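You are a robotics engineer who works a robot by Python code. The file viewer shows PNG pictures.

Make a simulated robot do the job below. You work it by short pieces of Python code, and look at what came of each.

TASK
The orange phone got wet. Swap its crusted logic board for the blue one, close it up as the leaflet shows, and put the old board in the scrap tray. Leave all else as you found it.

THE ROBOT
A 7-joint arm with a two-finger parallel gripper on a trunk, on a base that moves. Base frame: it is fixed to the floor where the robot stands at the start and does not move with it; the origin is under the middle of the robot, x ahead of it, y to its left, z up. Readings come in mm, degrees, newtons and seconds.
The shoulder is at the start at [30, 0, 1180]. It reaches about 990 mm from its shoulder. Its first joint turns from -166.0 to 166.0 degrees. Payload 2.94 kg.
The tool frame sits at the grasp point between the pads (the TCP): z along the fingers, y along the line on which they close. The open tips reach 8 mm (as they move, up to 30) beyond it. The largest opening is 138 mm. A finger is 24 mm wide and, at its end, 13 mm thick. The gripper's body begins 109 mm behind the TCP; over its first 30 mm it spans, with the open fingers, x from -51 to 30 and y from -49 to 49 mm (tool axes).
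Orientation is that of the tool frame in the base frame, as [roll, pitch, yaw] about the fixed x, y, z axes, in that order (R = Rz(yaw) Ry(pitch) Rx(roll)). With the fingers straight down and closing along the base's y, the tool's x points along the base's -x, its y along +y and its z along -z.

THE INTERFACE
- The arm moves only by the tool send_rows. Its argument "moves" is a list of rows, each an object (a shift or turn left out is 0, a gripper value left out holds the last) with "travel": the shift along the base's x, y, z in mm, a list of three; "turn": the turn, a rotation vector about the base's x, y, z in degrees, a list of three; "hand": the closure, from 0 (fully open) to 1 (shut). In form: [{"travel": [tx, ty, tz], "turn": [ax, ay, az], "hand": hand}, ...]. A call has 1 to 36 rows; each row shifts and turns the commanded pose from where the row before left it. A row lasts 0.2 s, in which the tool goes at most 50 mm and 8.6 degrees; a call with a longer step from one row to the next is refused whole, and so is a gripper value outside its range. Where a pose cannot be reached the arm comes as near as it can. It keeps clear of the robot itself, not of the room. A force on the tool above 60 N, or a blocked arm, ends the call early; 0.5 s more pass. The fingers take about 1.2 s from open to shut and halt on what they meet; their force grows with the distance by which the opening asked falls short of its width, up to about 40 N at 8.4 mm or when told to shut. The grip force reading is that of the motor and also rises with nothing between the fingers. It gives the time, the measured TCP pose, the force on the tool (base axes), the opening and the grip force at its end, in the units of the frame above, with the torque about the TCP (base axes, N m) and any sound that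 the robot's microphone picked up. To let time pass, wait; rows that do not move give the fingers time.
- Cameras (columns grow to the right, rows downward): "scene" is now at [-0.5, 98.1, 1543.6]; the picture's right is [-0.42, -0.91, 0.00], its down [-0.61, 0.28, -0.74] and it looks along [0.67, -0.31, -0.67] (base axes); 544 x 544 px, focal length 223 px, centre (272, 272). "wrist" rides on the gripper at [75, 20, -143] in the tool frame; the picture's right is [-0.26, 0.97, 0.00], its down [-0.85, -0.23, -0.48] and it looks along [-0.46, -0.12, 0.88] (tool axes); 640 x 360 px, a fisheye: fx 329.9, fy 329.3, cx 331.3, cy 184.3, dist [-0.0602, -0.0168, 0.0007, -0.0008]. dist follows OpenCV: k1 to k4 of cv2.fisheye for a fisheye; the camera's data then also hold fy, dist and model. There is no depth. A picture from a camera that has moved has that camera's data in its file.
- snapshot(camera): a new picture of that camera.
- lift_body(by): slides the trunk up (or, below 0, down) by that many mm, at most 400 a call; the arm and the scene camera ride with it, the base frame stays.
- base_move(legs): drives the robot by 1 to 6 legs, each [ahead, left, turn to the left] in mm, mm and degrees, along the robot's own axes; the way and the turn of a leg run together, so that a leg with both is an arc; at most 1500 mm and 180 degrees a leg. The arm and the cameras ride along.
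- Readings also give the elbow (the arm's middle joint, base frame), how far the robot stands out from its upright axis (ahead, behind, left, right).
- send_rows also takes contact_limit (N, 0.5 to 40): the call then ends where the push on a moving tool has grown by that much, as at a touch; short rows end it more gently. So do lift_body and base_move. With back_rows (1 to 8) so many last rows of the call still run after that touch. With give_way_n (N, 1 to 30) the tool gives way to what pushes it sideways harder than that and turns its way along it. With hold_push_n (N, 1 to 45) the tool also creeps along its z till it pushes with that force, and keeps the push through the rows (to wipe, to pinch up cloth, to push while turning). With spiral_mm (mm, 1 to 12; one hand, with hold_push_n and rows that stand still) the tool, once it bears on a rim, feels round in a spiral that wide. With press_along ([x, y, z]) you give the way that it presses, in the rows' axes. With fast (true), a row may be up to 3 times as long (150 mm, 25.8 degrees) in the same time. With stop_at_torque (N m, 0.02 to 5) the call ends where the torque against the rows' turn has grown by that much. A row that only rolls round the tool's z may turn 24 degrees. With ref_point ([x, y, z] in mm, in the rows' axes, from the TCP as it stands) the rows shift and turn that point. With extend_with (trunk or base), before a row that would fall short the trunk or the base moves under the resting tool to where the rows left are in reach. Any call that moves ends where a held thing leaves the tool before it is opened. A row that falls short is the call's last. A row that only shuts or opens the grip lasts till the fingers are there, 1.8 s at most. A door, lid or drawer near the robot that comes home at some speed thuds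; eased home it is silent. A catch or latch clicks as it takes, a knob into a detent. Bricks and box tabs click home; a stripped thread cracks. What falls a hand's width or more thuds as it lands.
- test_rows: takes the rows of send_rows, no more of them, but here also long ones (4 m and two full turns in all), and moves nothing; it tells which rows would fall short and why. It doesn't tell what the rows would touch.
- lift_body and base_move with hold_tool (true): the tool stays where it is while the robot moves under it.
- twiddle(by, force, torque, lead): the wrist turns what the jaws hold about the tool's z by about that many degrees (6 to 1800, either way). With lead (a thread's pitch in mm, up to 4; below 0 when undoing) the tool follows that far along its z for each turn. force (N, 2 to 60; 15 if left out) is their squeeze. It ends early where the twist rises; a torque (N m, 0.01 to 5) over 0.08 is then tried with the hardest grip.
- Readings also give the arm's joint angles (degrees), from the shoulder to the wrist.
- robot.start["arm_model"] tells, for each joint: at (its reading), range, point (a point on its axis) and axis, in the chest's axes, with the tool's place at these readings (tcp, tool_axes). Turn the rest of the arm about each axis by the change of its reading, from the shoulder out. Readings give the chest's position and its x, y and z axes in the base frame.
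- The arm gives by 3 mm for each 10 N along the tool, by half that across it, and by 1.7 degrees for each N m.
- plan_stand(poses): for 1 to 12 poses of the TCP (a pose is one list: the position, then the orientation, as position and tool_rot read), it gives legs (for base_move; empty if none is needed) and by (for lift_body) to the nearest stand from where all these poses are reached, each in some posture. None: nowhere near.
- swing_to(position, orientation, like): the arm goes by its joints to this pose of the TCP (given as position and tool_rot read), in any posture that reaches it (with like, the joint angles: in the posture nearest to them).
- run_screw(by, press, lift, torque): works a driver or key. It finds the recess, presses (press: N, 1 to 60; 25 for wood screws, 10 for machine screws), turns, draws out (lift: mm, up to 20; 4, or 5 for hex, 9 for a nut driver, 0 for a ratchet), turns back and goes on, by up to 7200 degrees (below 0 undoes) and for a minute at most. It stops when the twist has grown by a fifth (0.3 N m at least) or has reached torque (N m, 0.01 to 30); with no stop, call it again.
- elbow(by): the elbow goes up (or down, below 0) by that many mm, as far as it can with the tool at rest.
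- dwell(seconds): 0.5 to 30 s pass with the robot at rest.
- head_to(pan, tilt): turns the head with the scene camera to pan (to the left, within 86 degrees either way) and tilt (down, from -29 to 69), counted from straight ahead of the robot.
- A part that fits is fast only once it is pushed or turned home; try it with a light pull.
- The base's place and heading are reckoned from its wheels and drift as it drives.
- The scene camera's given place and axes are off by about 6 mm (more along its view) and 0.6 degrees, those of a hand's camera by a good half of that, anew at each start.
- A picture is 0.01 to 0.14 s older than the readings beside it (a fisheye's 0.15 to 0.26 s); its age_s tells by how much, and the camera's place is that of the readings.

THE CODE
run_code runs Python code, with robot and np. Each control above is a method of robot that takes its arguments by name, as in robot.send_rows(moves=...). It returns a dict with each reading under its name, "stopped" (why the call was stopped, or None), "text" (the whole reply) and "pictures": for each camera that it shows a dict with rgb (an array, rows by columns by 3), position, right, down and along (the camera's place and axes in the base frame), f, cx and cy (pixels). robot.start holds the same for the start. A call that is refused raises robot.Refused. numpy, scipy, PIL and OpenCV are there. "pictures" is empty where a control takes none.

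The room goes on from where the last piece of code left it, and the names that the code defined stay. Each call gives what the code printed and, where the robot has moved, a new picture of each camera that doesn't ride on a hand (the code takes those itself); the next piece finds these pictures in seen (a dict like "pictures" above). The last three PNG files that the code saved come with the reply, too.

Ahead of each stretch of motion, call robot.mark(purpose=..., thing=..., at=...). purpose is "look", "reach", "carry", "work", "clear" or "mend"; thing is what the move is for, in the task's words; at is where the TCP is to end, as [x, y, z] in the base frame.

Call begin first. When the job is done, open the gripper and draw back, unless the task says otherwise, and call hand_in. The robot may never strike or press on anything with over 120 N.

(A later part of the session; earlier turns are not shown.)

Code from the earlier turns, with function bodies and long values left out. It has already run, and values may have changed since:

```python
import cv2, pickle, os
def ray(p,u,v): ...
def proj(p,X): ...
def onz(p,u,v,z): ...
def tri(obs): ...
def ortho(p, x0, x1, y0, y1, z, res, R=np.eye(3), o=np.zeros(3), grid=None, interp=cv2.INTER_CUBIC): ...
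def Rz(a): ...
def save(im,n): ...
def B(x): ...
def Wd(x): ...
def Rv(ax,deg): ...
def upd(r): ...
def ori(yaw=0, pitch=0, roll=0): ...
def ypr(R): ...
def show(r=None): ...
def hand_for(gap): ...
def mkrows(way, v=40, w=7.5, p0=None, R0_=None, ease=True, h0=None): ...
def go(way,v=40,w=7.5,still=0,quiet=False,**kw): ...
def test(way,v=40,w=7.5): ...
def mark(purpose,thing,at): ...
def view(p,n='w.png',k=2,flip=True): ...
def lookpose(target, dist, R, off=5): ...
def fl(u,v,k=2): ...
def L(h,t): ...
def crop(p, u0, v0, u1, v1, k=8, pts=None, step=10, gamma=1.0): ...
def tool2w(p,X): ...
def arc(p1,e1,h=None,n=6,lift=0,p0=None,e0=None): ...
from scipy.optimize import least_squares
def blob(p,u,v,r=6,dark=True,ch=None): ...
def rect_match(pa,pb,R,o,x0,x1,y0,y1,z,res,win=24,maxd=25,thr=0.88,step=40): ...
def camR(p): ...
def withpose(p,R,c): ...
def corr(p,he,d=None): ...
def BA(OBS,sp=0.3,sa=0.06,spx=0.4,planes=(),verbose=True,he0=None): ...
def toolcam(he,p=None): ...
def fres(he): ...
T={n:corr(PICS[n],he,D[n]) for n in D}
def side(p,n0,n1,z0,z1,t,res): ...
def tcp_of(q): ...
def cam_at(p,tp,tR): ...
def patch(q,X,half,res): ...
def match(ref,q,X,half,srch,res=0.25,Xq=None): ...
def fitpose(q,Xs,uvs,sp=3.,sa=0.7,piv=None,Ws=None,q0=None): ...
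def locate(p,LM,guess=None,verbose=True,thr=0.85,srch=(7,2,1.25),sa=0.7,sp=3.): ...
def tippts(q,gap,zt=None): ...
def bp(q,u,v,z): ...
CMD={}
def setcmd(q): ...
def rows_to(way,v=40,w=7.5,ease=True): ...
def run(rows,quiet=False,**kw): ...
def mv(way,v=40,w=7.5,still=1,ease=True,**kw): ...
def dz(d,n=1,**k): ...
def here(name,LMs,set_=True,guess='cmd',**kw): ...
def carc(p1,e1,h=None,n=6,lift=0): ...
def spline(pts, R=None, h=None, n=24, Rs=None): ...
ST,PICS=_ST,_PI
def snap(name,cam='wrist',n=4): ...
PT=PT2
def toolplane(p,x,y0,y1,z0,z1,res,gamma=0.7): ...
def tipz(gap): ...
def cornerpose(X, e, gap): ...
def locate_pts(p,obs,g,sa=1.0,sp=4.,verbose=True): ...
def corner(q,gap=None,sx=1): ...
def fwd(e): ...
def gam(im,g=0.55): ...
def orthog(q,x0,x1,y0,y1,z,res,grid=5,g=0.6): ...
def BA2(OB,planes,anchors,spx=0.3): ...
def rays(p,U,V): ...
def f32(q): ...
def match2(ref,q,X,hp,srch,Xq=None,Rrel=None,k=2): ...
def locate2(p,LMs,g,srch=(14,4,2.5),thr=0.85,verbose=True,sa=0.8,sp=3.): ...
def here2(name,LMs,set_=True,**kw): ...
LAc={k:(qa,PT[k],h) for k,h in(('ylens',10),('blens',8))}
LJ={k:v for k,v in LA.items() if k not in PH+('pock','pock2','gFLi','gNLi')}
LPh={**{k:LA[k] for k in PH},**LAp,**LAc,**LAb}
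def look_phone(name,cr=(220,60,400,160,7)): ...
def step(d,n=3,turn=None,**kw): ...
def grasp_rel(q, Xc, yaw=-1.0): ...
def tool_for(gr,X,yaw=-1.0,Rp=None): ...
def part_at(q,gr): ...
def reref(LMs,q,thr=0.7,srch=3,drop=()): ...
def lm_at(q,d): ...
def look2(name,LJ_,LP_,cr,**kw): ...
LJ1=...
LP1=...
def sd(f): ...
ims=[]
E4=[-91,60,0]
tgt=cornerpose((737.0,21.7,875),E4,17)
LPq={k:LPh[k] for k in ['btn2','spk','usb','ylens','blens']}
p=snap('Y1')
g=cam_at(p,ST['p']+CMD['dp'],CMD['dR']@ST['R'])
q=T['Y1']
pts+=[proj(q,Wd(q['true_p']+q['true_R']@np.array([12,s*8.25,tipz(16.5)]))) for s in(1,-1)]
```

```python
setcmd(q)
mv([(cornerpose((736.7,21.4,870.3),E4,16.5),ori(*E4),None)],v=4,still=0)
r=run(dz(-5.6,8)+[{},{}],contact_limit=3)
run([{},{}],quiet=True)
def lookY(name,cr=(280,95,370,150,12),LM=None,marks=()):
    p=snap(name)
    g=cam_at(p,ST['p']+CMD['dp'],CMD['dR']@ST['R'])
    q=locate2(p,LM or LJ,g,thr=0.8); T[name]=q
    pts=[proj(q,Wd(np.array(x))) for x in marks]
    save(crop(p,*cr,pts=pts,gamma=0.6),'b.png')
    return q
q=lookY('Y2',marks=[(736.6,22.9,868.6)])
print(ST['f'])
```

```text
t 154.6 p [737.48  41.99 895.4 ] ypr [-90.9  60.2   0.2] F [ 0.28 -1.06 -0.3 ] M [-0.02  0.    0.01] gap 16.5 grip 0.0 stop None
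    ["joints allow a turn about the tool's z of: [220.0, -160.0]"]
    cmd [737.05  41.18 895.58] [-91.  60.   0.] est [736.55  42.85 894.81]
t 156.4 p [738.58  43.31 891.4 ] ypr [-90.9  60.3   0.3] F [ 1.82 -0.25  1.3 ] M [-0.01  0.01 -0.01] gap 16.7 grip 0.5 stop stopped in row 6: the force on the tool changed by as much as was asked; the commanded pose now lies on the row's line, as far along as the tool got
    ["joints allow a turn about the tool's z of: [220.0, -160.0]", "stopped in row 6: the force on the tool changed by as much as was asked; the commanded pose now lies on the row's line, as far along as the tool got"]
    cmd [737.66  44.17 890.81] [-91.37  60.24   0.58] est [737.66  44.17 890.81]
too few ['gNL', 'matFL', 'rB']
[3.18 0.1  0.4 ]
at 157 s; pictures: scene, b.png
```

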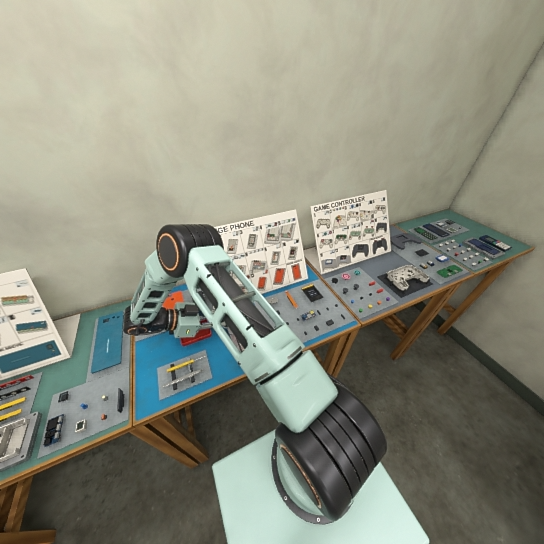

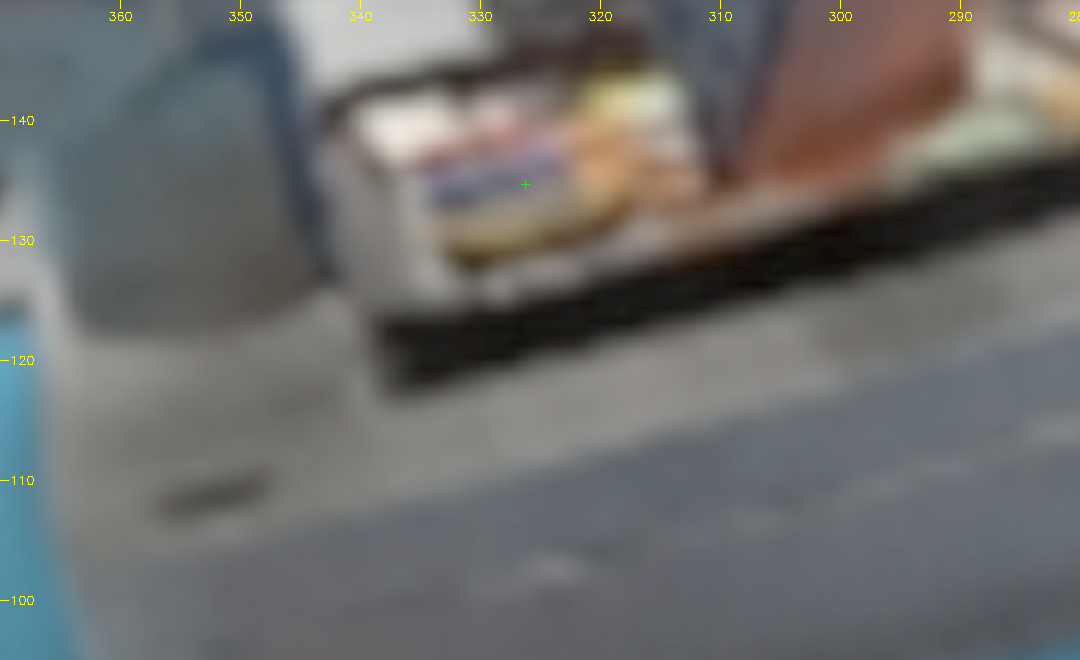

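```python
view(PICS['Y2'],'a.png')
q=T['Y1']
save(np.vstack([crop(PICS['Y1'],20,40,420,190,3,gamma=0.6,step=20),crop(PICS['Y2'],20,40,420,190,3,gamma=0.6,step=20)]),'b.png')
print(sd(rays)); print(sd(cam_at)); print(sd(locate_pts)[:1500])
```

```text
_U, p #'cx' [] - p #'f' [] / =>_xd, V p #'cy' [] - p #'fy' [] / =>yd np .maximum|self np .hypot|self _xd, yd CALL2 #1e-09 CALL2 =>_rd, p #'dist' [] =>_k, rd .copy|self CALL0 =>th range #8 CALL1 GET_ITER FOR_ITERto L2 =>_ _th, th #1 k #0 [] th #2 ** * + k #1 [] th #4 ** * + k #2 [] th #6 ** * + k #3 [] th #8 ** * + * rd - #1 #3 k #0 [] * th #2 ** * + #5 k #1 [] * th #4 ** * + #7 k #2 [] * th #6 ** * + #9 k #3 [] * th #8 ** * + / -= =>th JUMP_BACKWARDto L1 END_FOR POP_TOP np .sin|self th CALL1 xd * rd / #(Ellipsis, None) [] p #'right' [] * np .sin|self th CALL1 yd * rd / #(Ellipsis, None) [] p #'down' [] * + np .cos|self th CALL1 #(Ellipsis, None) [] p #'along' [] * + RETURN_VALUE
withpose p RB tR @ RTC @ Wd _tp, tR PTC @ + CALL1 CALL3 RETURN_VALUE
obs GET_ITER _AND_CLEARk SWAP BUILD_LIST SWAP GET_ITER FOR_ITERto L4 =>k isinstance k str CALL2 TO_BOOL JFALSEto L2 PT k [] JUMP_FORWARDto L3 np .array|self k CALL1 LIST_APPEND JUMP_BACKWARDto L1 END_FOR POP_TOP =>Xs =>k list obs .values|self CALL0 CALL1 STORE_DEREFuv g =>q np .median|self zip uv Xs CALL2 GET_ITER _AND_CLEARu _AND_CLEARX SWAP BUILD_LIST SWAP GET_ITER FOR_ITERto L6 UNPACK_SEQUENCE =>_=>u, X np .array|self u CALL1 proj g Wd X CALL1 CALL2 - LIST_APPEND JUMP_BACKWARDto L5 END_FOR POP_TOP SWAP =>X =>u #0 CALL2 =>sh camR g CALL1 STORE_DEREFR g #'position' [] STORE_DEREFc Wd tcp_of g CALL1 #0 [] CALL1 STORE_DEREFpiv np .array|self Xs CALL1 RB .T @ STORE_DEREFXw R c p piv BUILD_TUPLE #<code object mk at 0x7fed49309cb0, file "code50", line 7> MAKE_FUNCTION SET_FUNCTION_ATTRIBUTEclosure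 STORE_DEREFmk Xw mk sa sp uv BUILD_TUPLE #<code object <lambda> at 0x7fed49064990, file "code50", line 9> MAKE_FUNCTION SET_FUNCTION_ATTRIBUTEclosure =>res least_squares res least_squares res np .zeros|self #6 CALL1 CALL2 .x #'soft_l1' #('loss',) CALL_KW =>sol mk sol .x CALL1 =>q tcp_of q CALL1 UNPACK_SEQUENCE q #'true_p' STORE_SUBSCR q #'true_R' STORE_SUBSCR dict obs CALL1 q #'obs' STORE_SUBSCR verbose TO_BOOL JFALSEto L9 print #'true' q #'true_p' [] ypr q #'true_R' [] CALL1 #'minus read' q #'true_p' [] p #'tp' [] - #'res' zip _obs, Xs uv CALL3 GET_ITER _AND_CLEARk _AND_CLEARX _AND_CLEARu SWAP BUILD_MAP SWAP GET_ITER FOR_ITERto L8 UNPACK_SEQUENCE =>_=>k, X =>u str k CALL1 proj q Wd X C
at 157 s; pictures: a.png, b.png
```

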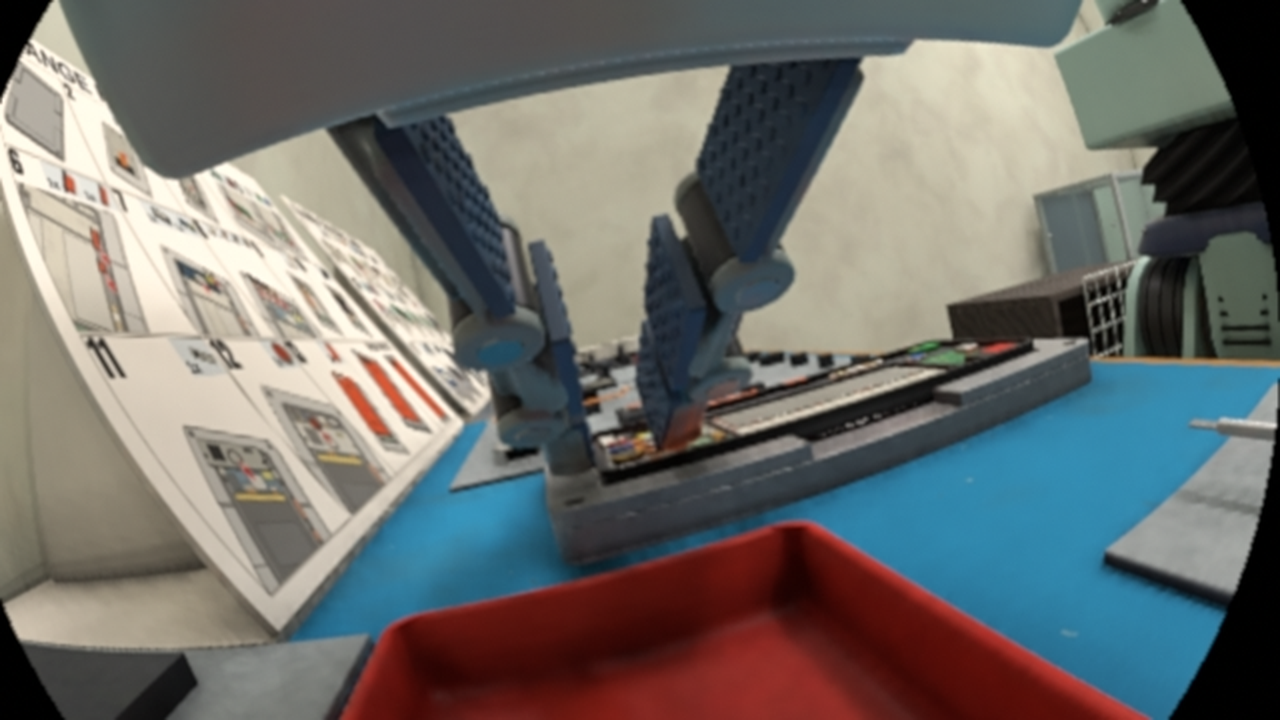

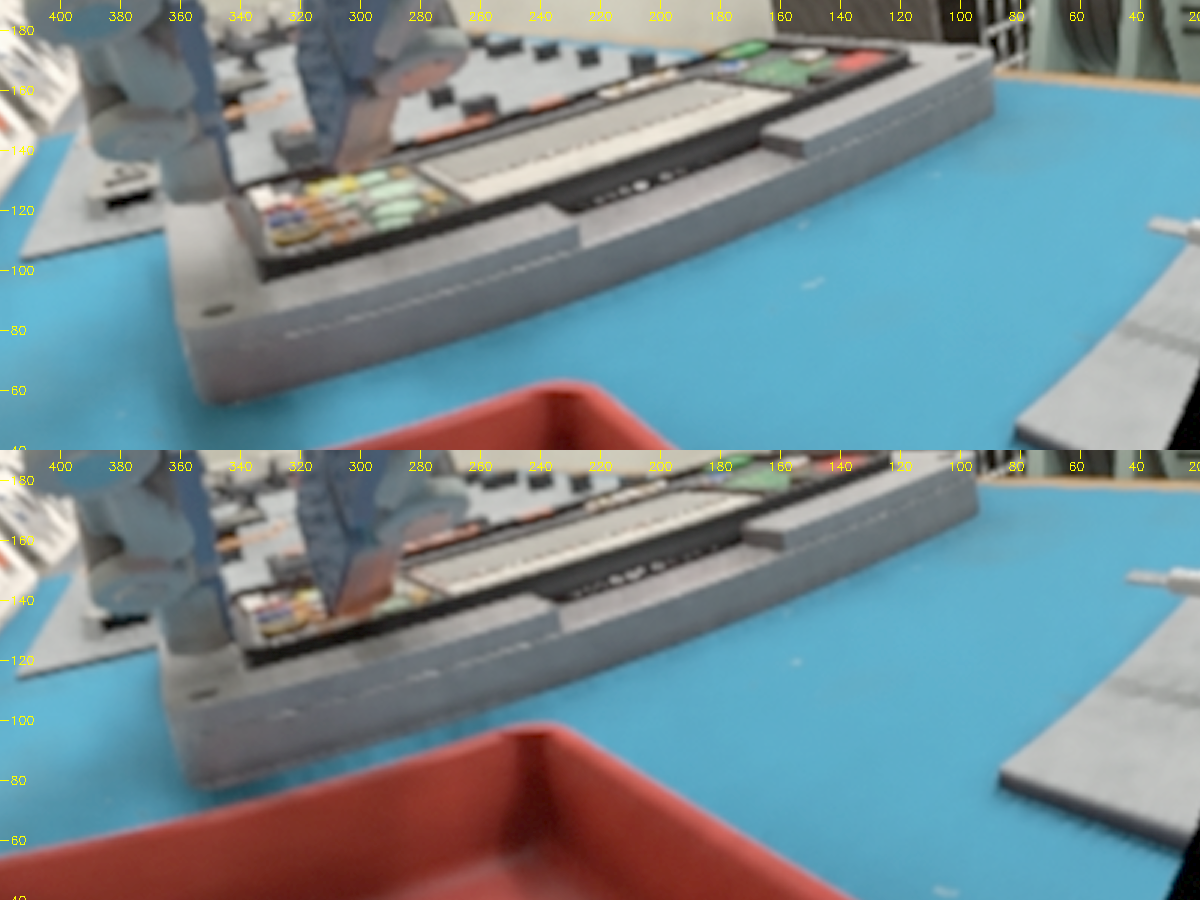

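```python
class XN(np.ndarray):
    nrm=None
def xn(X,n):
    a=np.array(X,float).view(XN); a.nrm=np.array(n,float)/np.linalg.norm(n); return a
if 'match2_old' not in globals(): match2_old=match2
def match2(ref,q,X,hp,srch,Xq=None,Rrel=None,k=2):
    nr=getattr(X,'nrm',None)
    if nr is None: return match2_old(ref,q,X,hp,srch,Xq,Rrel,k)
    Xw=Wd(np.asarray(X)); nw=Wd(nr); uv=proj(q,Xw)
    if not(hp<uv[0]<639-hp and hp<uv[1]<359-hp): return None
    g=np.arange(-int(hp*k),int(hp*k)+1)/k; U,V=np.meshgrid(uv[0]+g,uv[1]+g); d=rays(q,U,V)
    s=((Xw-q['position'])@nw)/(d@nw)
    if s.min()<0: return None
    P=q['position']+d*s[...,None]; ur=proj(ref,P).astype(np.float32)
    if ur[...,0].min()<0 or ur[...,0].max()>639 or ur[...,1].min()<-2 or ur[...,1].max()>359: return None
    Tm=cv2.remap(f32(ref),ur[...,0],ur[...,1],cv2.INTER_CUBIC,borderMode=cv2.BORDER_REPLICATE)
    m=int(srch*k); g=np.arange(-int(hp*k)-m,int(hp*k)+m+1)/k; U,V=np.meshgrid(uv[0]+g,uv[1]+g)
    I=cv2.remap(f32(q),U.astype(np.float32),V.astype(np.float32),cv2.INTER_CUBIC,borderMode=cv2.BORDER_REPLICATE)
    C=cv2.matchTemplate(I,Tm,cv2.TM_CCOEFF_NORMED); _,mx,_,(j,i)=cv2.minMaxLoc(C)
    if min(i,j)==0 or max(i,j)==2*m: return None
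    H=-np.array([[C[i,j+1]-2*mx+C[i,j-1],(C[i+1,j+1]-C[i+1,j-1]-C[i-1,j+1]+C[i-1,j-1])/4],[0,C[i+1,j]-2*mx+C[i-1,j]]],float); H[1,0]=H[0,1]
    gr=np.array([C[i,j+1]-C[i,j-1],C[i+1,j]-C[i-1,j]])/2
    ev,Vv=np.linalg.eigh(H)
    if ev[0]<=0: return None
    dd=np.clip(np.linalg.solve(H,gr),-1,1)
    return uv+(np.array([j,i])+dd-m)/k,float(mx),(Vv*np.sqrt(ev/ev[1]))@Vv.T
L=np.array([PT[k] for k in PT if k.startswith('lf')]); print(L)
c0=L.mean(0); u_,s_,vt=np.linalg.svd(L-c0); LN=vt[2]*np.sign(vt[2][2]); print(c0,LN,(L-c0)@LN); LC=c0
def onplane(q,u,v,X0,n):
    d=B(rays(q,np.array(float(u)),np.array(float(v)))); c=B(q['position'])
    return c+d*((np.array(X0)-c)@np.array(n))/(d@np.array(n))
def auto_lm(q,poly,X0,n,pre,hp=7,N=14,md=18):
    m=np.zeros((360,640),np.uint8); cv2.fillPoly(m,[np.array([fl(*p_) for p_ in poly]).round().astype(np.int32)],255)
    g=cv2.cvtColor(q['rgb'],cv2.COLOR_RGB2GRAY)
    cs=cv2.goodFeaturesToTrack(g,N,0.05,md,mask=m,blockSize=7)
    return {pre+str(i):(q,xn(onplane(q,*c[0],X0,n),n),hp) for i,c in enumerate(cs)}
qa=T['A1']
LLA=auto_lm(qa,[(20,230),(180,230),(370,400),(330,480),(110,700),(20,560)],LC,LN,'la',N=22)
print([np.round(np.asarray(v[1])).tolist() for v in LLA.values()])
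q1=locate2(PICS['Y1'],{**LJ,**LLA},T['Y1'],thr=0.8)
for nm in ['A10','A15']:
    print(nm,T[nm]['true_p']); locate2(PICS[nm],{**LJ,**LLA},T[nm],thr=0.8)
```

```text
[[ 880.79  -22.22  928.84]
 [ 954.02 -149.14 1057.84]
 [ 869.31 -249.94  915.4 ]
 [ 896.17  -20.03  955.25]
 [ 902.1  -309.88  972.76]
 [ 856.26  -66.98  888.08]
 [ 885.63   25.02  934.91]
 [ 939.73   63.32 1026.88]
 [ 881.75 -171.24  934.16]
 [ 964.79 -150.82 1076.2 ]
 [ 906.55   32.9   971.66]]
[903.37 -92.64 969.27] [-0.86  0.01  0.5 ] [ 0.1   0.11  0.07  0.17 -0.17  0.12 -0.36 -0.19 -0.11  0.05  0.21]
[[879.0, -44.0, 925.0], [877.0, -129.0, 925.0], [910.0, -61.0, 980.0], [857.0, -71.0, 889.0], [870.0, -320.0, 919.0], [883.0, -107.0, 935.0], [878.0, -6.0, 924.0], [875.0, -189.0, 923.0], [902.0, -90.0, 966.0], [926.0, -134.0, 1009.0], [909.0, -145.0, 981.0], [863.0, 23.0, 897.0], [929.0, -203.0, 1015.0], [867.0, 28.0, 904.0], [871.0, -52.0, 912.0], [912.0, -249.0, 988.0], [886.0, -81.0, 939.0], [854.0, -2.0, 882.0], [848.0, -94.0, 875.0], [844.0, -160.0, 869.0], [895.0, -330.0, 962.0], [854.0, 41.0, 881.0]]
true [739.33  41.16 902.57] [-90.84  59.86  -0.43] corner [738.81  21.45 877.24] | -read [0.98 4.52 0.07] | n 28 med 0.13 bad ['gFL', 'r3'] sd [0.16 0.29 0.11]
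A10 [716.92 -13.45 890.01]
true [717.06 -13.54 889.87] [-93.6   60.33   0.1 ] corner [715.83 -33.82 864.49] | -read [-1.35  0.94 -0.83] | n 33 med 0.15 bad ['r3'] sd [0.06 0.1  0.06]
A15 [ 771.51 -144.18  889.43]
true [ 774.94 -153.18  890.  ] [-92.58  59.94  -1.54] corner [ 773.22 -173.2   864.51] | -read [ 2.42 -7.77 -1.1 ] | n 12 med 0.38 bad ['la3', 'la9'] sd [0.14 0.13 0.25]
at 157 s; pictures: none, as the robot has not moved
```

```python
uvA={k:proj(qa,Wd(np.asarray(v[1]))) for k,v in LLA.items()}
obs=[]
for nm in ['Y1','B2','B5','F2','F4','A10','A14','A4']:
    q=T[nm]; n_=0
    for k,(ref,X,hp) in LLA.items():
        m=match2(ref,q,X,hp,14)
        if m and m[1]>0.85: obs.append((nm,k,m[0])); n_+=1
    print(nm,q['true_p'],n_)
def pl(x):
    n=LN+np.array([0,x[1],x[2]])*0.01; n/=np.linalg.norm(n); return LC+LN*x[0],n
def res(x):
    c,n=pl(x); return np.concatenate([proj(T[nm],Wd(onplane(qa,*uvA[k],c,n)))-uv for nm,k,uv in obs])
s=least_squares(res,np.zeros(3),loss='cauchy',f_scale=0.7); print(s.x,pl(s.x))
r=res(s.x).reshape(-1,2)
for nm in set(o[0] for o in obs): 
    rr=r[[o[0]==nm for o in obs]]; print(nm,np.median(rr,0),np.median(np.abs(rr-np.median(rr,0)),0))
```

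```text
Y1 [737.42  37.5  901.91] 22
B2 [660.78  13.18 895.38] 20
B5 [660.38  14.17 888.55] 18
F2 [659.34  18.66 893.3 ] 18
F4 [660.13  22.35 898.1 ] 19
A10 [716.92 -13.45 890.01] 22
A14 [716.8  -14.19 896.69] 22
A4 [716.54 -13.44 890.71] 22
[ 9.82 -0.24 -1.78] (array([894.89, -92.5 , 974.22]), array([-0.87,  0.01,  0.49]))
Y1 [-0.26  0.44] [0.11 0.25]
F4 [-0.09  0.07] [0.04 0.14]
A4 [-0.1  -0.04] [0.06 0.09]
A10 [ 0.04 -0.03] [0.04 0.05]
A14 [0.04 0.05] [0.02 0.03]
B5 [0.05 0.32] [0.05 0.11]
B2 [0.04 0.25] [0.04 0.2 ]
F2 [-0.04  0.43] [0.03 0.07]
at 157 s; pictures: none, as the robot has not moved
```

```python
LC,LN=pl(s.x)
LLA={k:(qa,xn(onplane(qa,*uvA[k],LC,LN),LN),7) for k in uvA}
q1=locate2(PICS['Y1'],{**LJ,**LLA},T['Y1'],thr=0.8); T['Y1']=q1
LLY=auto_lm(q1,[(20,230),(180,230),(430,400),(400,480),(280,650),(100,400)],LC,LN,'ly',N=20)
side=(700,50.6,860); tn=(0.02,1,0)
LY={'js1':(q1,xn(onplane(q1,228,112,side,tn),tn),8),'js2':(q1,xn(onplane(q1,153,141,side,tn),tn),8),
    'js3':(q1,xn(onplane(q1,208,128,(660,37.5,860),tn),tn),9),'js4':(q1,xn(onplane(q1,91,170,side,tn),tn),7),
    'jb':(q1,xn(onplane(q1,348,57,side,tn),tn),8),
    'mt':(q1,bp(q1,411,104,850.8),7),'mt2':(q1,bp(q1,80,47,850.8),9),'sc':(q1,bp(q1,149,96,849.3),7),
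    'tr':(q1,xn(bp(q1,231,62,869),(0,1,0.3)),12)}
print({k:np.round(np.asarray(v[1]),1).tolist() for k,v in LY.items()})
q2=locate2(PICS['Y2'],{**LLY,**LY},cam_at(PICS['Y2'],ST['p']+CMD['dp'],CMD['dR']@ST['R']),thr=0.8); T['Y2']=q2
pts=[proj(q2,Wd(np.array(x))) for x in [(736.6,22.9,868.6),(736.4,10.4,868.6),(741.85,22.9,868.6),(731.35,22.9,868.6),(746.3,35.5,867.3)]]
pts+=[proj(q2,Wd(q2['true_p']+q2['true_R']@np.array([12,s_*8.3,tipz(16.5)]))) for s_ in(1,-1)]
save(crop(PICS['Y2'],280,105,370,150,13,pts=pts,gamma=0.6),'b.png')
```

```text
true [737.49  37.65 901.89] [-91.    59.78  -0.18] corner [737.05  17.98 876.54] | -read [-0.86  1.02 -0.61] | n 31 med 0.09 bad [] sd [0.1  0.17 0.07]
{'js1': [695.0, 50.7, 861.9], 'js2': [645.2, 51.7, 862.4], 'js3': [675.3, 37.2, 861.9], 'js4': [583.5, 52.9, 863.1], 'jb': [758.9, 49.4, 851.4], 'mt': [802.5, -79.6, 850.8], 'mt2': [678.9, 138.9, 850.8], 'sc': [665.4, 78.2, 849.3], 'tr': [724.3, 111.3, 869.0]}
true [737.85  43.48 891.83] [-91.46  60.38   0.42] corner [737.56  23.52 866.68] | -read [-0.54  0.22  0.43] | n 26 med 0.13 bad ['jb', 'mt2'] sd [0.1  0.15 0.1 ]
at 157 s; pictures: b.png
```

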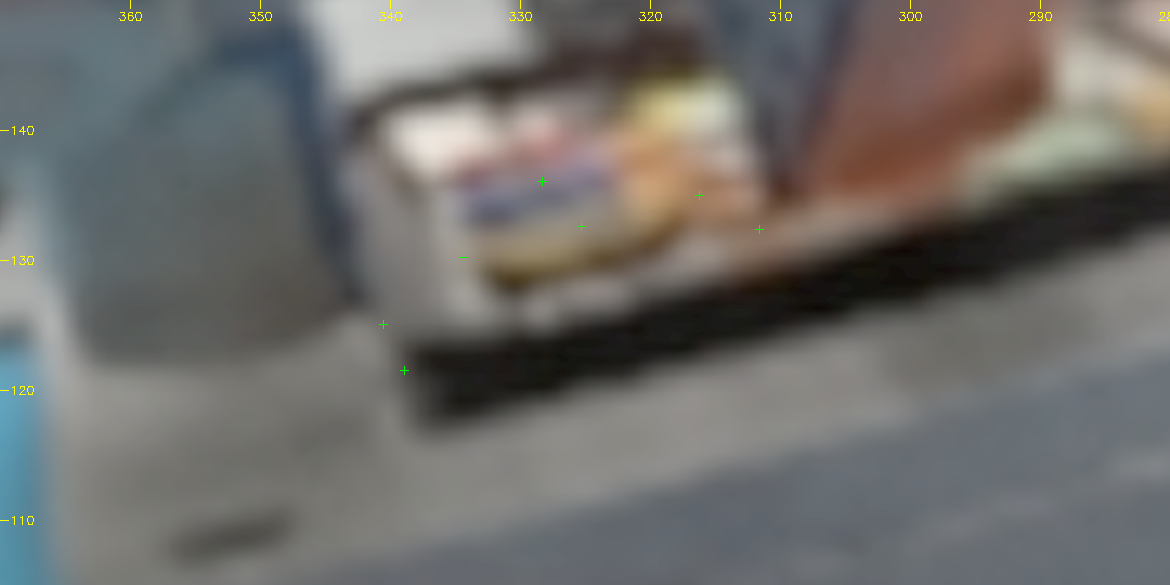

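```python
setcmd(q2)
LMY={**LLY,**{k:v for k,v in LY.items() if k not in('jb',)}}
mark('reach','yellow camera',cornerpose((736.6,21.4,867.3),E4,13))
mv([(CMD['p']+[-0.5,-0.8,1.8],None,None),(cornerpose((736.6,21.2,868.8),E4,13.2),ori(*E4),hand_for(13.4))],v=2,still=2)
q=lookY('Y3',(280,105,370,150,13),LMY,[(736.6,22.9,868.6)])
```

```text
t 157.9 p [738.24  40.22 894.4 ] ypr [-90.6  59.7   0.6] F [ 7.3   2.92 -0.2 ] M [ 0.08 -0.18  0.16] gap 13.6 grip 3.1 stop None
    ['mean force: [7.68, -0.15, -0.34]', "joints allow a turn about the tool's z of: [220.0, -160.0]"]
    cmd [736.94  40.78 893.96] [-91.  60.   0.] est [737.71  40.44 894.83]
true [738.92  41.43 893.62] [-91.29  59.85   0.69] corner [738.84  21.88 868.39] | -read [ 0.68  1.21 -0.78] | n 28 med 0.09 bad [] sd [0.09 0.13 0.07]
at 158 s; pictures: scene, b.png
```

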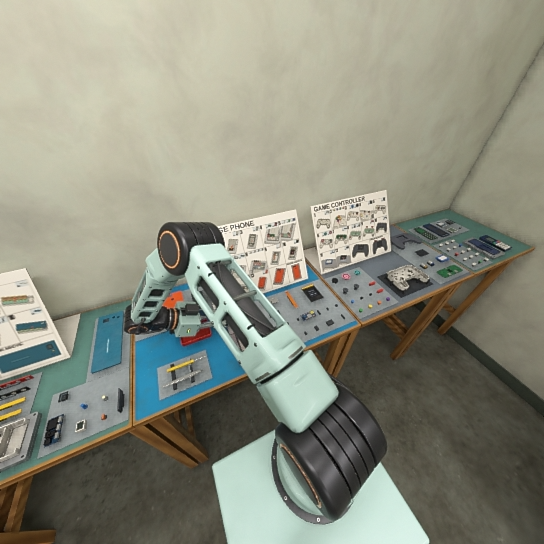

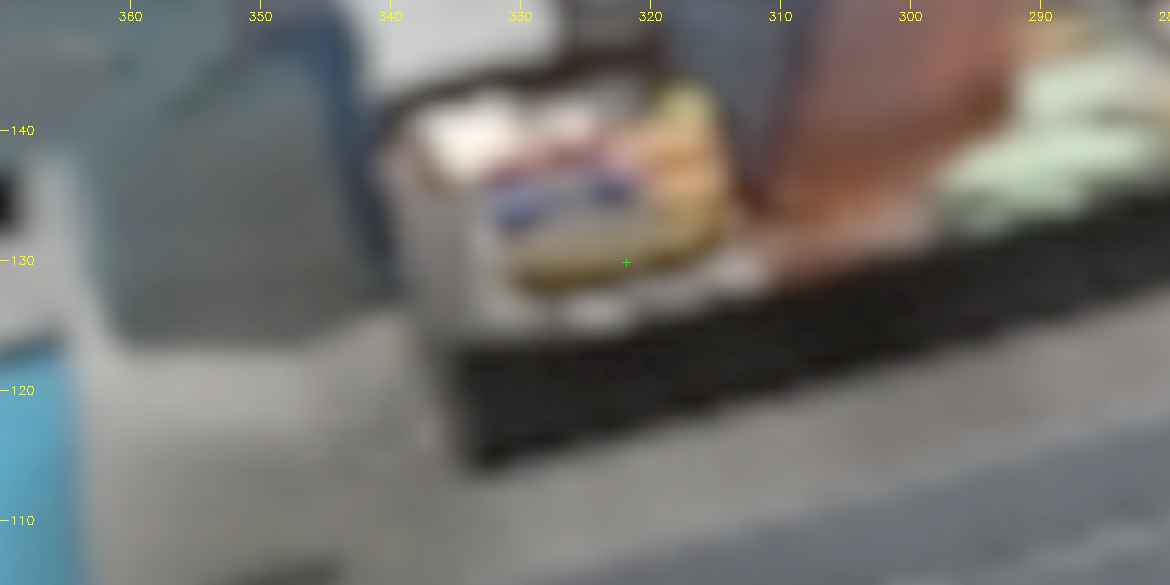

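```python
mark('mend','phone end set back in the jig',CMD['p'])
run([dict(travel=[0,0,-1.3]),{'hand':hand_for(19.5)},dict(travel=[0,0,1.3]),dict(travel=[0,0,1.3]),{},{'hand':hand_for(13.4)},{}])
q=lookY('Y4',(280,105,370,150,13),LMY,[(736.6,22.9,868.6)])
```

```text
t 159.9 p [736.37  41.08 896.4 ] ypr [-90.2  59.4  -0.5] F [ 0.86  1.05 -0.2 ] M [ 0.01  0.05 -0.01] gap 13.6 grip 0.0 stop None
    ['mean force: [0.05, -0.14, -0.19]', "joints allow a turn about the tool's z of: [220.0, -160.0]"]
    cmd [736.94  40.78 895.26] [-91.  60.   0.] est [735.83  41.3  896.83]
true [736.25  40.81 895.46] [-90.89  59.66  -0.34] corner [735.76  21.35 870.17] | -read [-0.12 -0.27 -0.94] | n 27 med 0.07 bad [] sd [0.09 0.14 0.07]
at 160 s; pictures: scene, b.png
```

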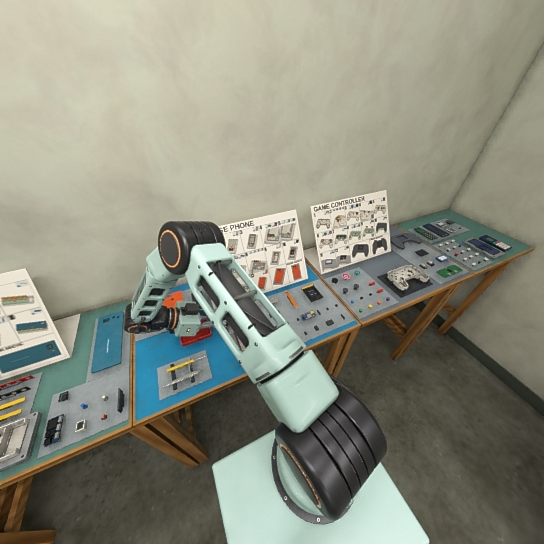

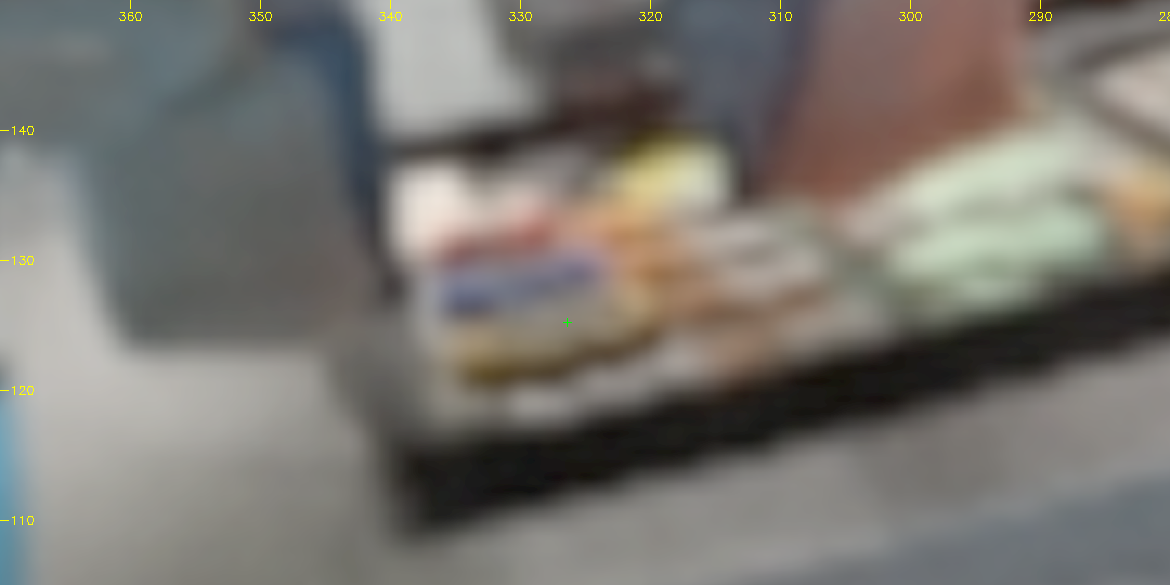

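```python
setcmd(q)
mark('reach','yellow camera',cornerpose((736.6,21.4,867.3),E4,13))
rows=[dict(travel=list(Wd(np.array([0.4,0,-0.7])))) for _ in range(2)]+dz(-4.2,7)
r=run(rows,contact_limit=3)
f,h,r=step([0,0,-0.6],1)
q=lookY('Y5',(280,105,370,150,13),LMY,[(736.6,22.9,868.6)])
```

```text
t 162.1 p [738.2   39.59 892.8 ] ypr [-90.3  59.6  -0.4] F [ 0.15 -0.17  2.3 ] M [-0.02 -0.04  0.04] gap 13.6 grip 0.1 stop stopped in row 8: the force on the tool changed by as much as was asked; the commanded pose now lies on the row's line, as far along as the tool got
    ["joints allow a turn about the tool's z of: [220.0, -160.0]", "stopped in row 8: the force on the tool changed by as much as was asked; the commanded pose now lies on the row's line, as far along as the tool got"]
    cmd [738.08  39.32 891.86] [-90.99  59.86  -0.24] est [738.08  39.32 891.86]
cmd [738.08  39.32 891.26] F [-0.5  -0.58  2.22] M [-0.03 -0.03  0.02] gap 13.6 grip 0.2 [] 
true [736.91  40.21 892.5 ] [-90.97  59.75  -0.27] corner [736.45  20.72 867.24] | -read [-1.26  0.52 -0.1 ] | n 27 med 0.1 bad [] sd [0.09 0.14 0.07]
at 163 s; pictures: scene, b.png
```

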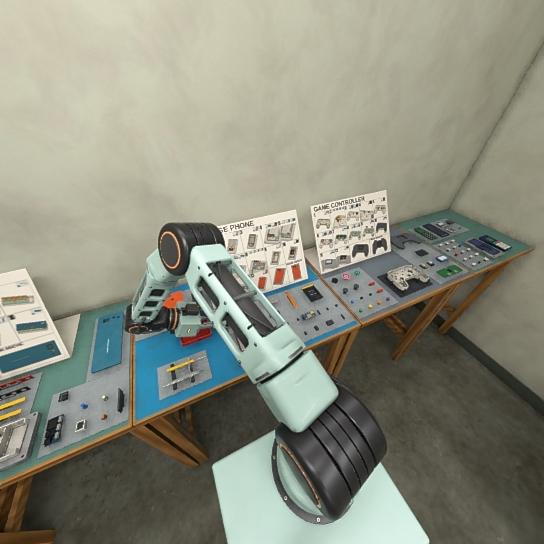

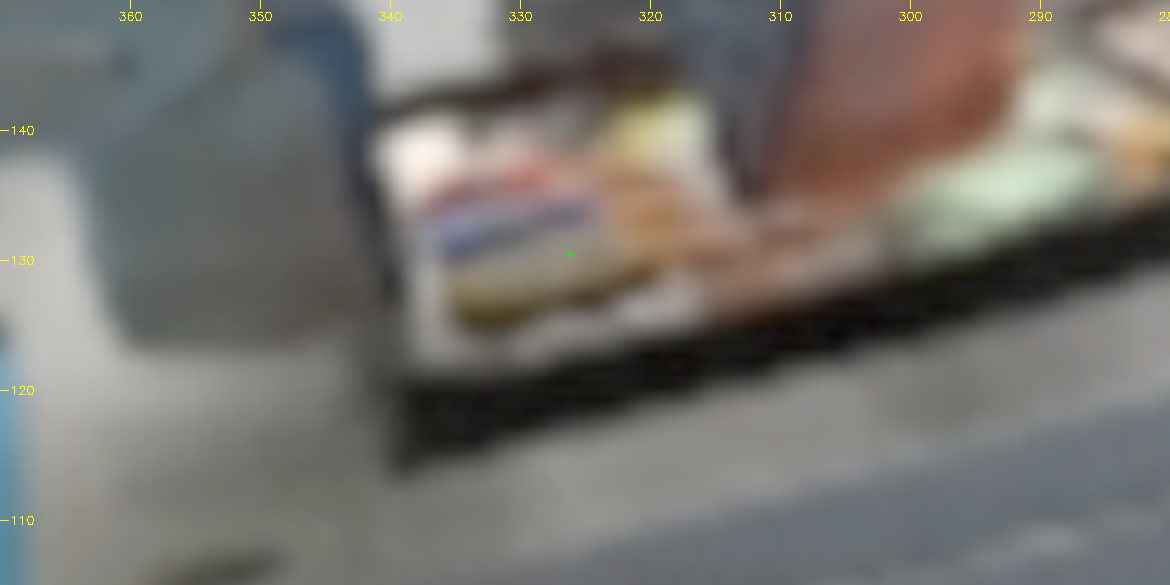

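```python
mark('work','yellow camera',cornerpose((736.6,21.4,867.3),E4,10.5))
run([dict(travel=list(Wd(np.array([0,0.9,0.])))),dict(travel=[0,0,-1.2]),{'hand':hand_for(5.5)}],quiet=True)
f,h,r=step([0,0,0],1)
q=lookY('Y6',(280,105,370,150,13),LMY,[(736.6,22.9,868.6)])
```

```text
cmd [738.08  40.22 890.06] F [ 2.33 -1.55  5.3 ] M [-0.12 -0.03  0.04] gap 9.5 grip 24.8 [] 
true [737.7   41.19 892.12] [-90.91  60.2   -0.27] corner [737.26  21.78 867.17] | -read [-0.29  0.41 -0.28] | n 26 med 0.12 bad ['mt2'] sd [0.1  0.14 0.07]
at 165 s; pictures: scene, b.png
```

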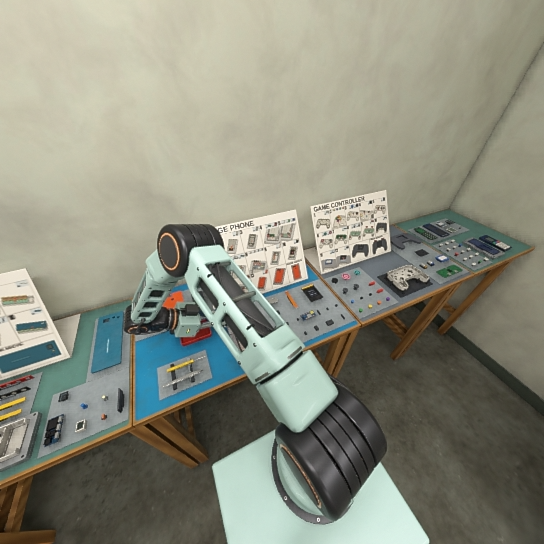

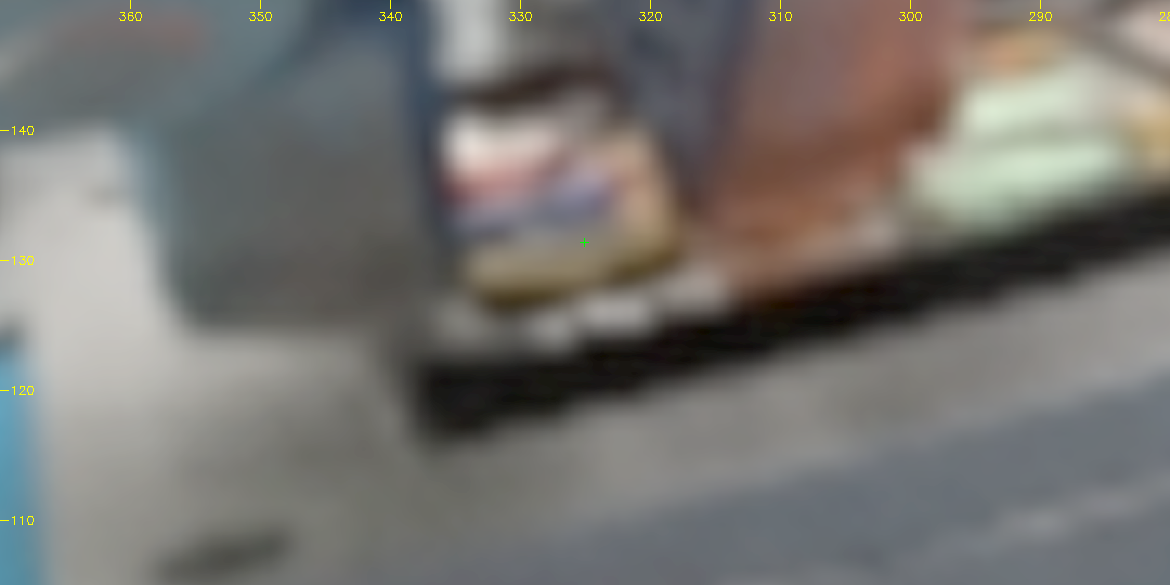

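```python
f,h,r=step([3.5,0,1.2],3)
if f[0]>-5: f,h,r=step([1.5,0,0.4],2)
for i in range(5):
    f,h,r=step([0.3 if f[0]>-7 else 0,0,1.1],1)
    if h or r['stopped'] or r['finger_gap']<8 or f[2]<-5: break
q=lookY('Y7',(280,105,370,150,13),LMY,[(736.6,22.9,868.6)])
```

```text
cmd [741.58  40.22 891.26] F [-2.48 -0.94  3.91] M [-0.06  0.06 -0.03] gap 9.5 grip 25.2 [] 
cmd [743.08  40.22 891.66] F [-4.29 -0.46  1.42] M [-0.03  0.11 -0.03] gap 9.5 grip 25.3 [] 
cmd [743.38  40.22 892.76] F [-5.97 -0.15 -0.57] M [ 0.03  0.1  -0.09] gap 9.5 grip 24.5 [] 
cmd [743.68  40.22 893.86] F [-6.38  0.71 -2.55] M [ 0.03  0.13 -0.12] gap 9.5 grip 25.3 [] 
cmd [739.55  40.01 895.16] F [-6.   -0.24  1.73] M [ 0.01  0.08 -0.05] gap 5.4 grip 1.1 ['heard: pop'] stopped in row 3: the held thing left the tool; the commanded pose is now the measured one
true [740.05  40.49 895.97] [-90.14  59.84  -1.39] corner [739.29  21.57 871.09] | -read [ 0.37  0.21 -0.13] | n 27 med 0.09 bad [] sd [0.09 0.13 0.07]
at 169 s; pictures: scene, b.png
```

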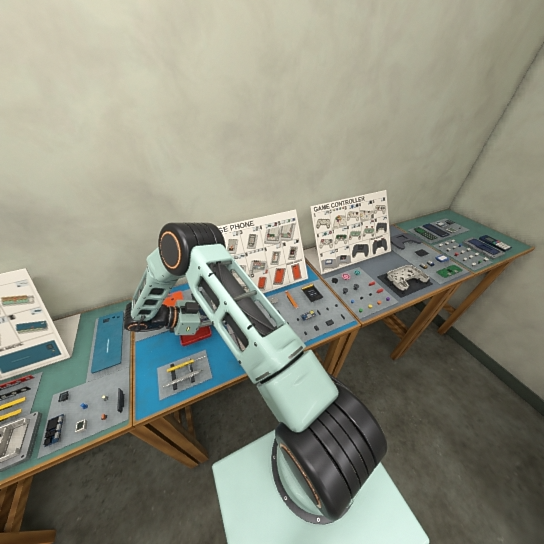

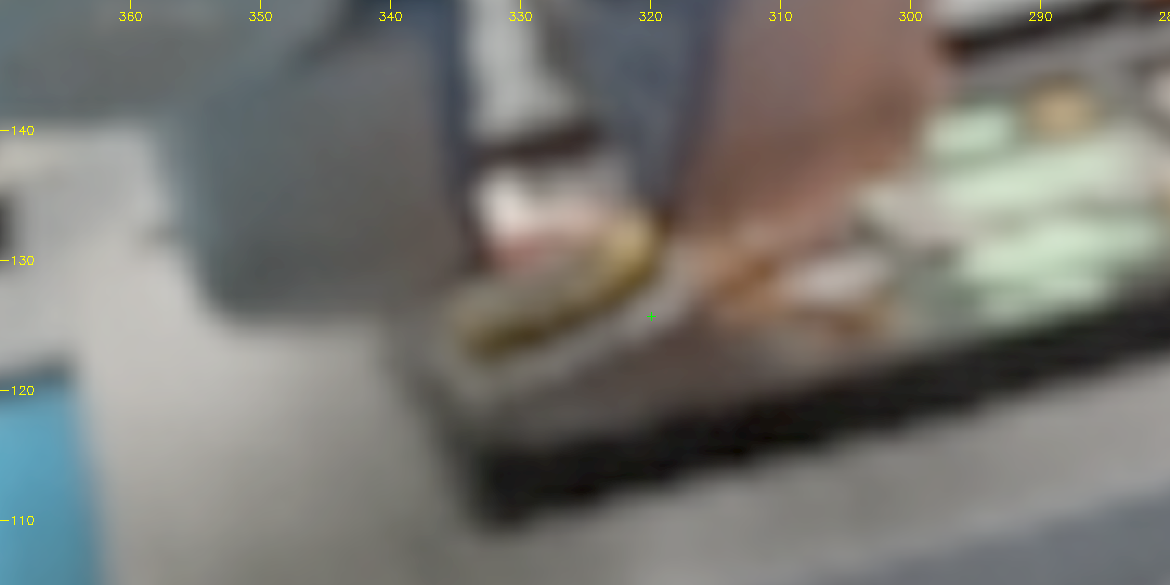

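```python
print(r['text'])
p=snap('Y7b',n=8)
q=locate2(p,LMY,T['Y7'],thr=0.8); T['Y7b']=q
pts=[proj(q,Wd(np.array(x))) for x in [(737.8,22.9,868.6),(746.8,22.9,867.3),(744.4,22.9,867.3),(746.8,35,867.3),(732.3,28.7,867),(743.3,28.7,867),(724,27.5,865.4)]]
save(crop(p,290,105,360,145,17,pts=pts,gamma=0.6),'b.png')
save(crop(PICS['Y6'],290,105,360,145,17,gamma=0.6),'a.png')
```

```text
time_s: 169.2
position: [726.2, -146.2, 896.1]
tool_rot: [-178.1, 59.8, 76.1]
wrist_force: [-0.9, 0.8, 0.3]
mean force: [-5.87, 1.27, 1.73]
moment: [0.03, 0.07, -0.05]
finger_gap: 5.4
gripper_force: 1.1
joint angles: [-12.4, 65.7, 25.8, 87.8, 113.1, -92.5, -18.0]
elbow: [611.6, -65.4, 1297.4]
joints allow a turn about the tool's z of: [220.0, -150.0]
trunk travel left (down, up): [-399.0, 54.0]
robot x, y, heading: [243.9, -55.5, -14.7]
stands out: [541.0, 283.0, 326.0, 283.0]
chest position: [242.9, -58.7, 1179.7]
chest axes: [[0.9674, -0.2532, 0.0003], [0.2532, 0.9674, 0.0], [-0.0002, 0.0001, 1.0]]
head pan, tilt: [-24.9, 42.4]
heard: pop
stopped in row 3: the held thing left the tool; the commanded pose is now the measured one
true [740.05  40.49 895.97] [-90.14  59.83  -1.39] corner [739.3   21.57 871.09] | -read [ 0.37  0.21 -0.13] | n 27 med 0.09 bad [] sd [0.09 0.13 0.07]
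at 169 s; pictures: b.png, a.png
```

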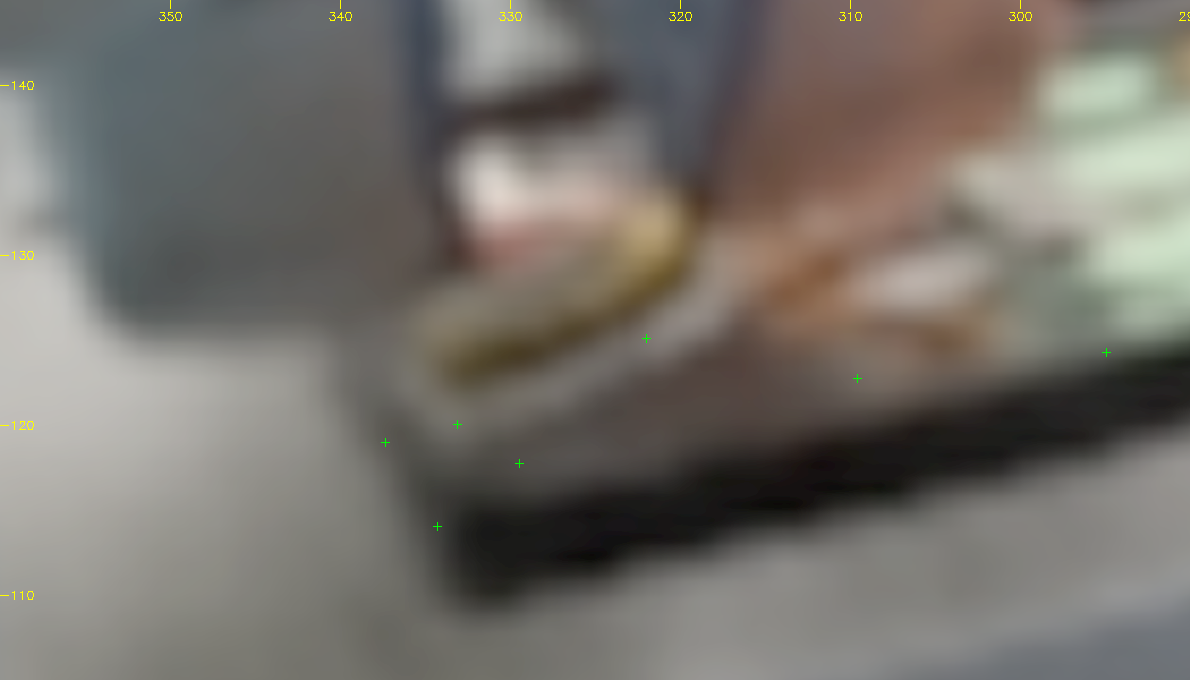

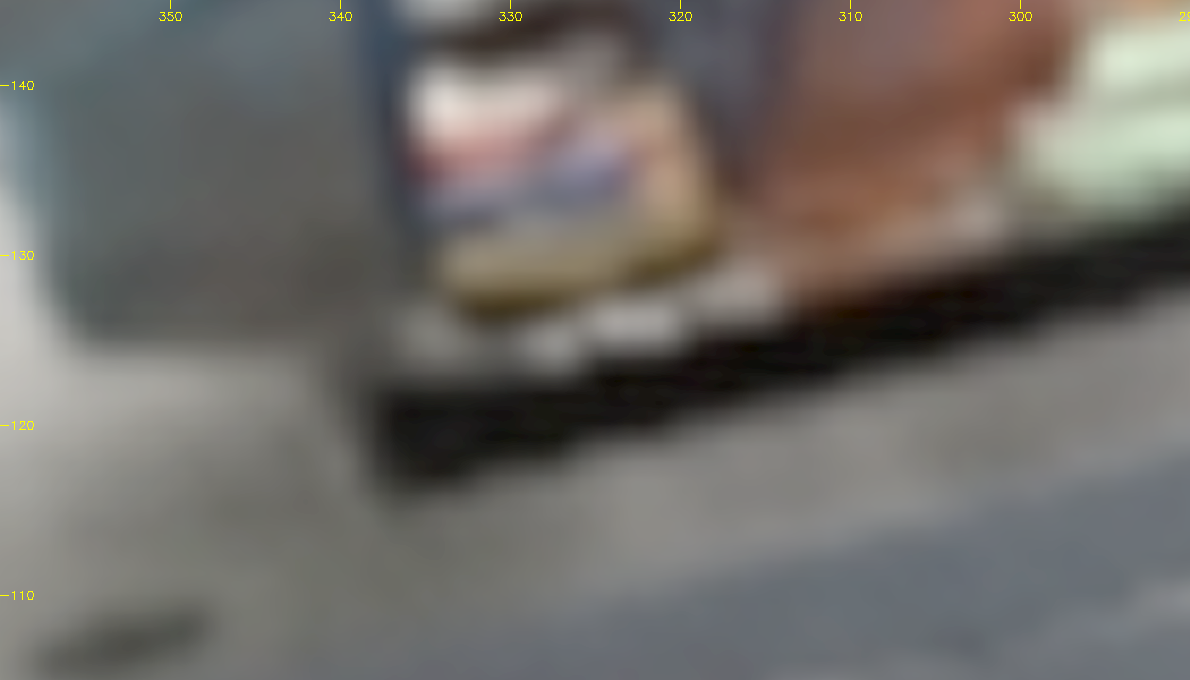

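```python
setcmd(q)
mark('mend','yellow camera',cornerpose((737.8,21.4,872),E4,15))
mv([(cornerpose((737.8,21.2,872.0),E4,15),ori(*E4),hand_for(15))],v=2,still=4)
q=lookY('Y8',(290,100,360,145,16),LMY,[(737.8,22.9,868.6),(746.8,35,867.3)])
```

```text
t 170.6 p [738.31  41.17 897.2 ] ypr [-90.2  60.1  -0.4] F [-0.25  0.97  0.1 ] M [-0.02  0.    0.01] gap 14.8 grip 0.1 stop None
    ['mean force: [0.01, -0.02, -0.31]', "joints allow a turn about the tool's z of: [220.0, -160.0]"]
    cmd [738.14  40.89 897.23] [-91.  60.   0.] est [738.68  41.37 897.07]
true [737.6   40.95 897.22] [-90.87  60.23  -0.14] corner [737.23  21.17 872.08] | -read [-0.71 -0.21  0.02] | n 27 med 0.09 bad [] sd [0.09 0.13 0.07]
at 171 s; pictures: scene, b.png
```

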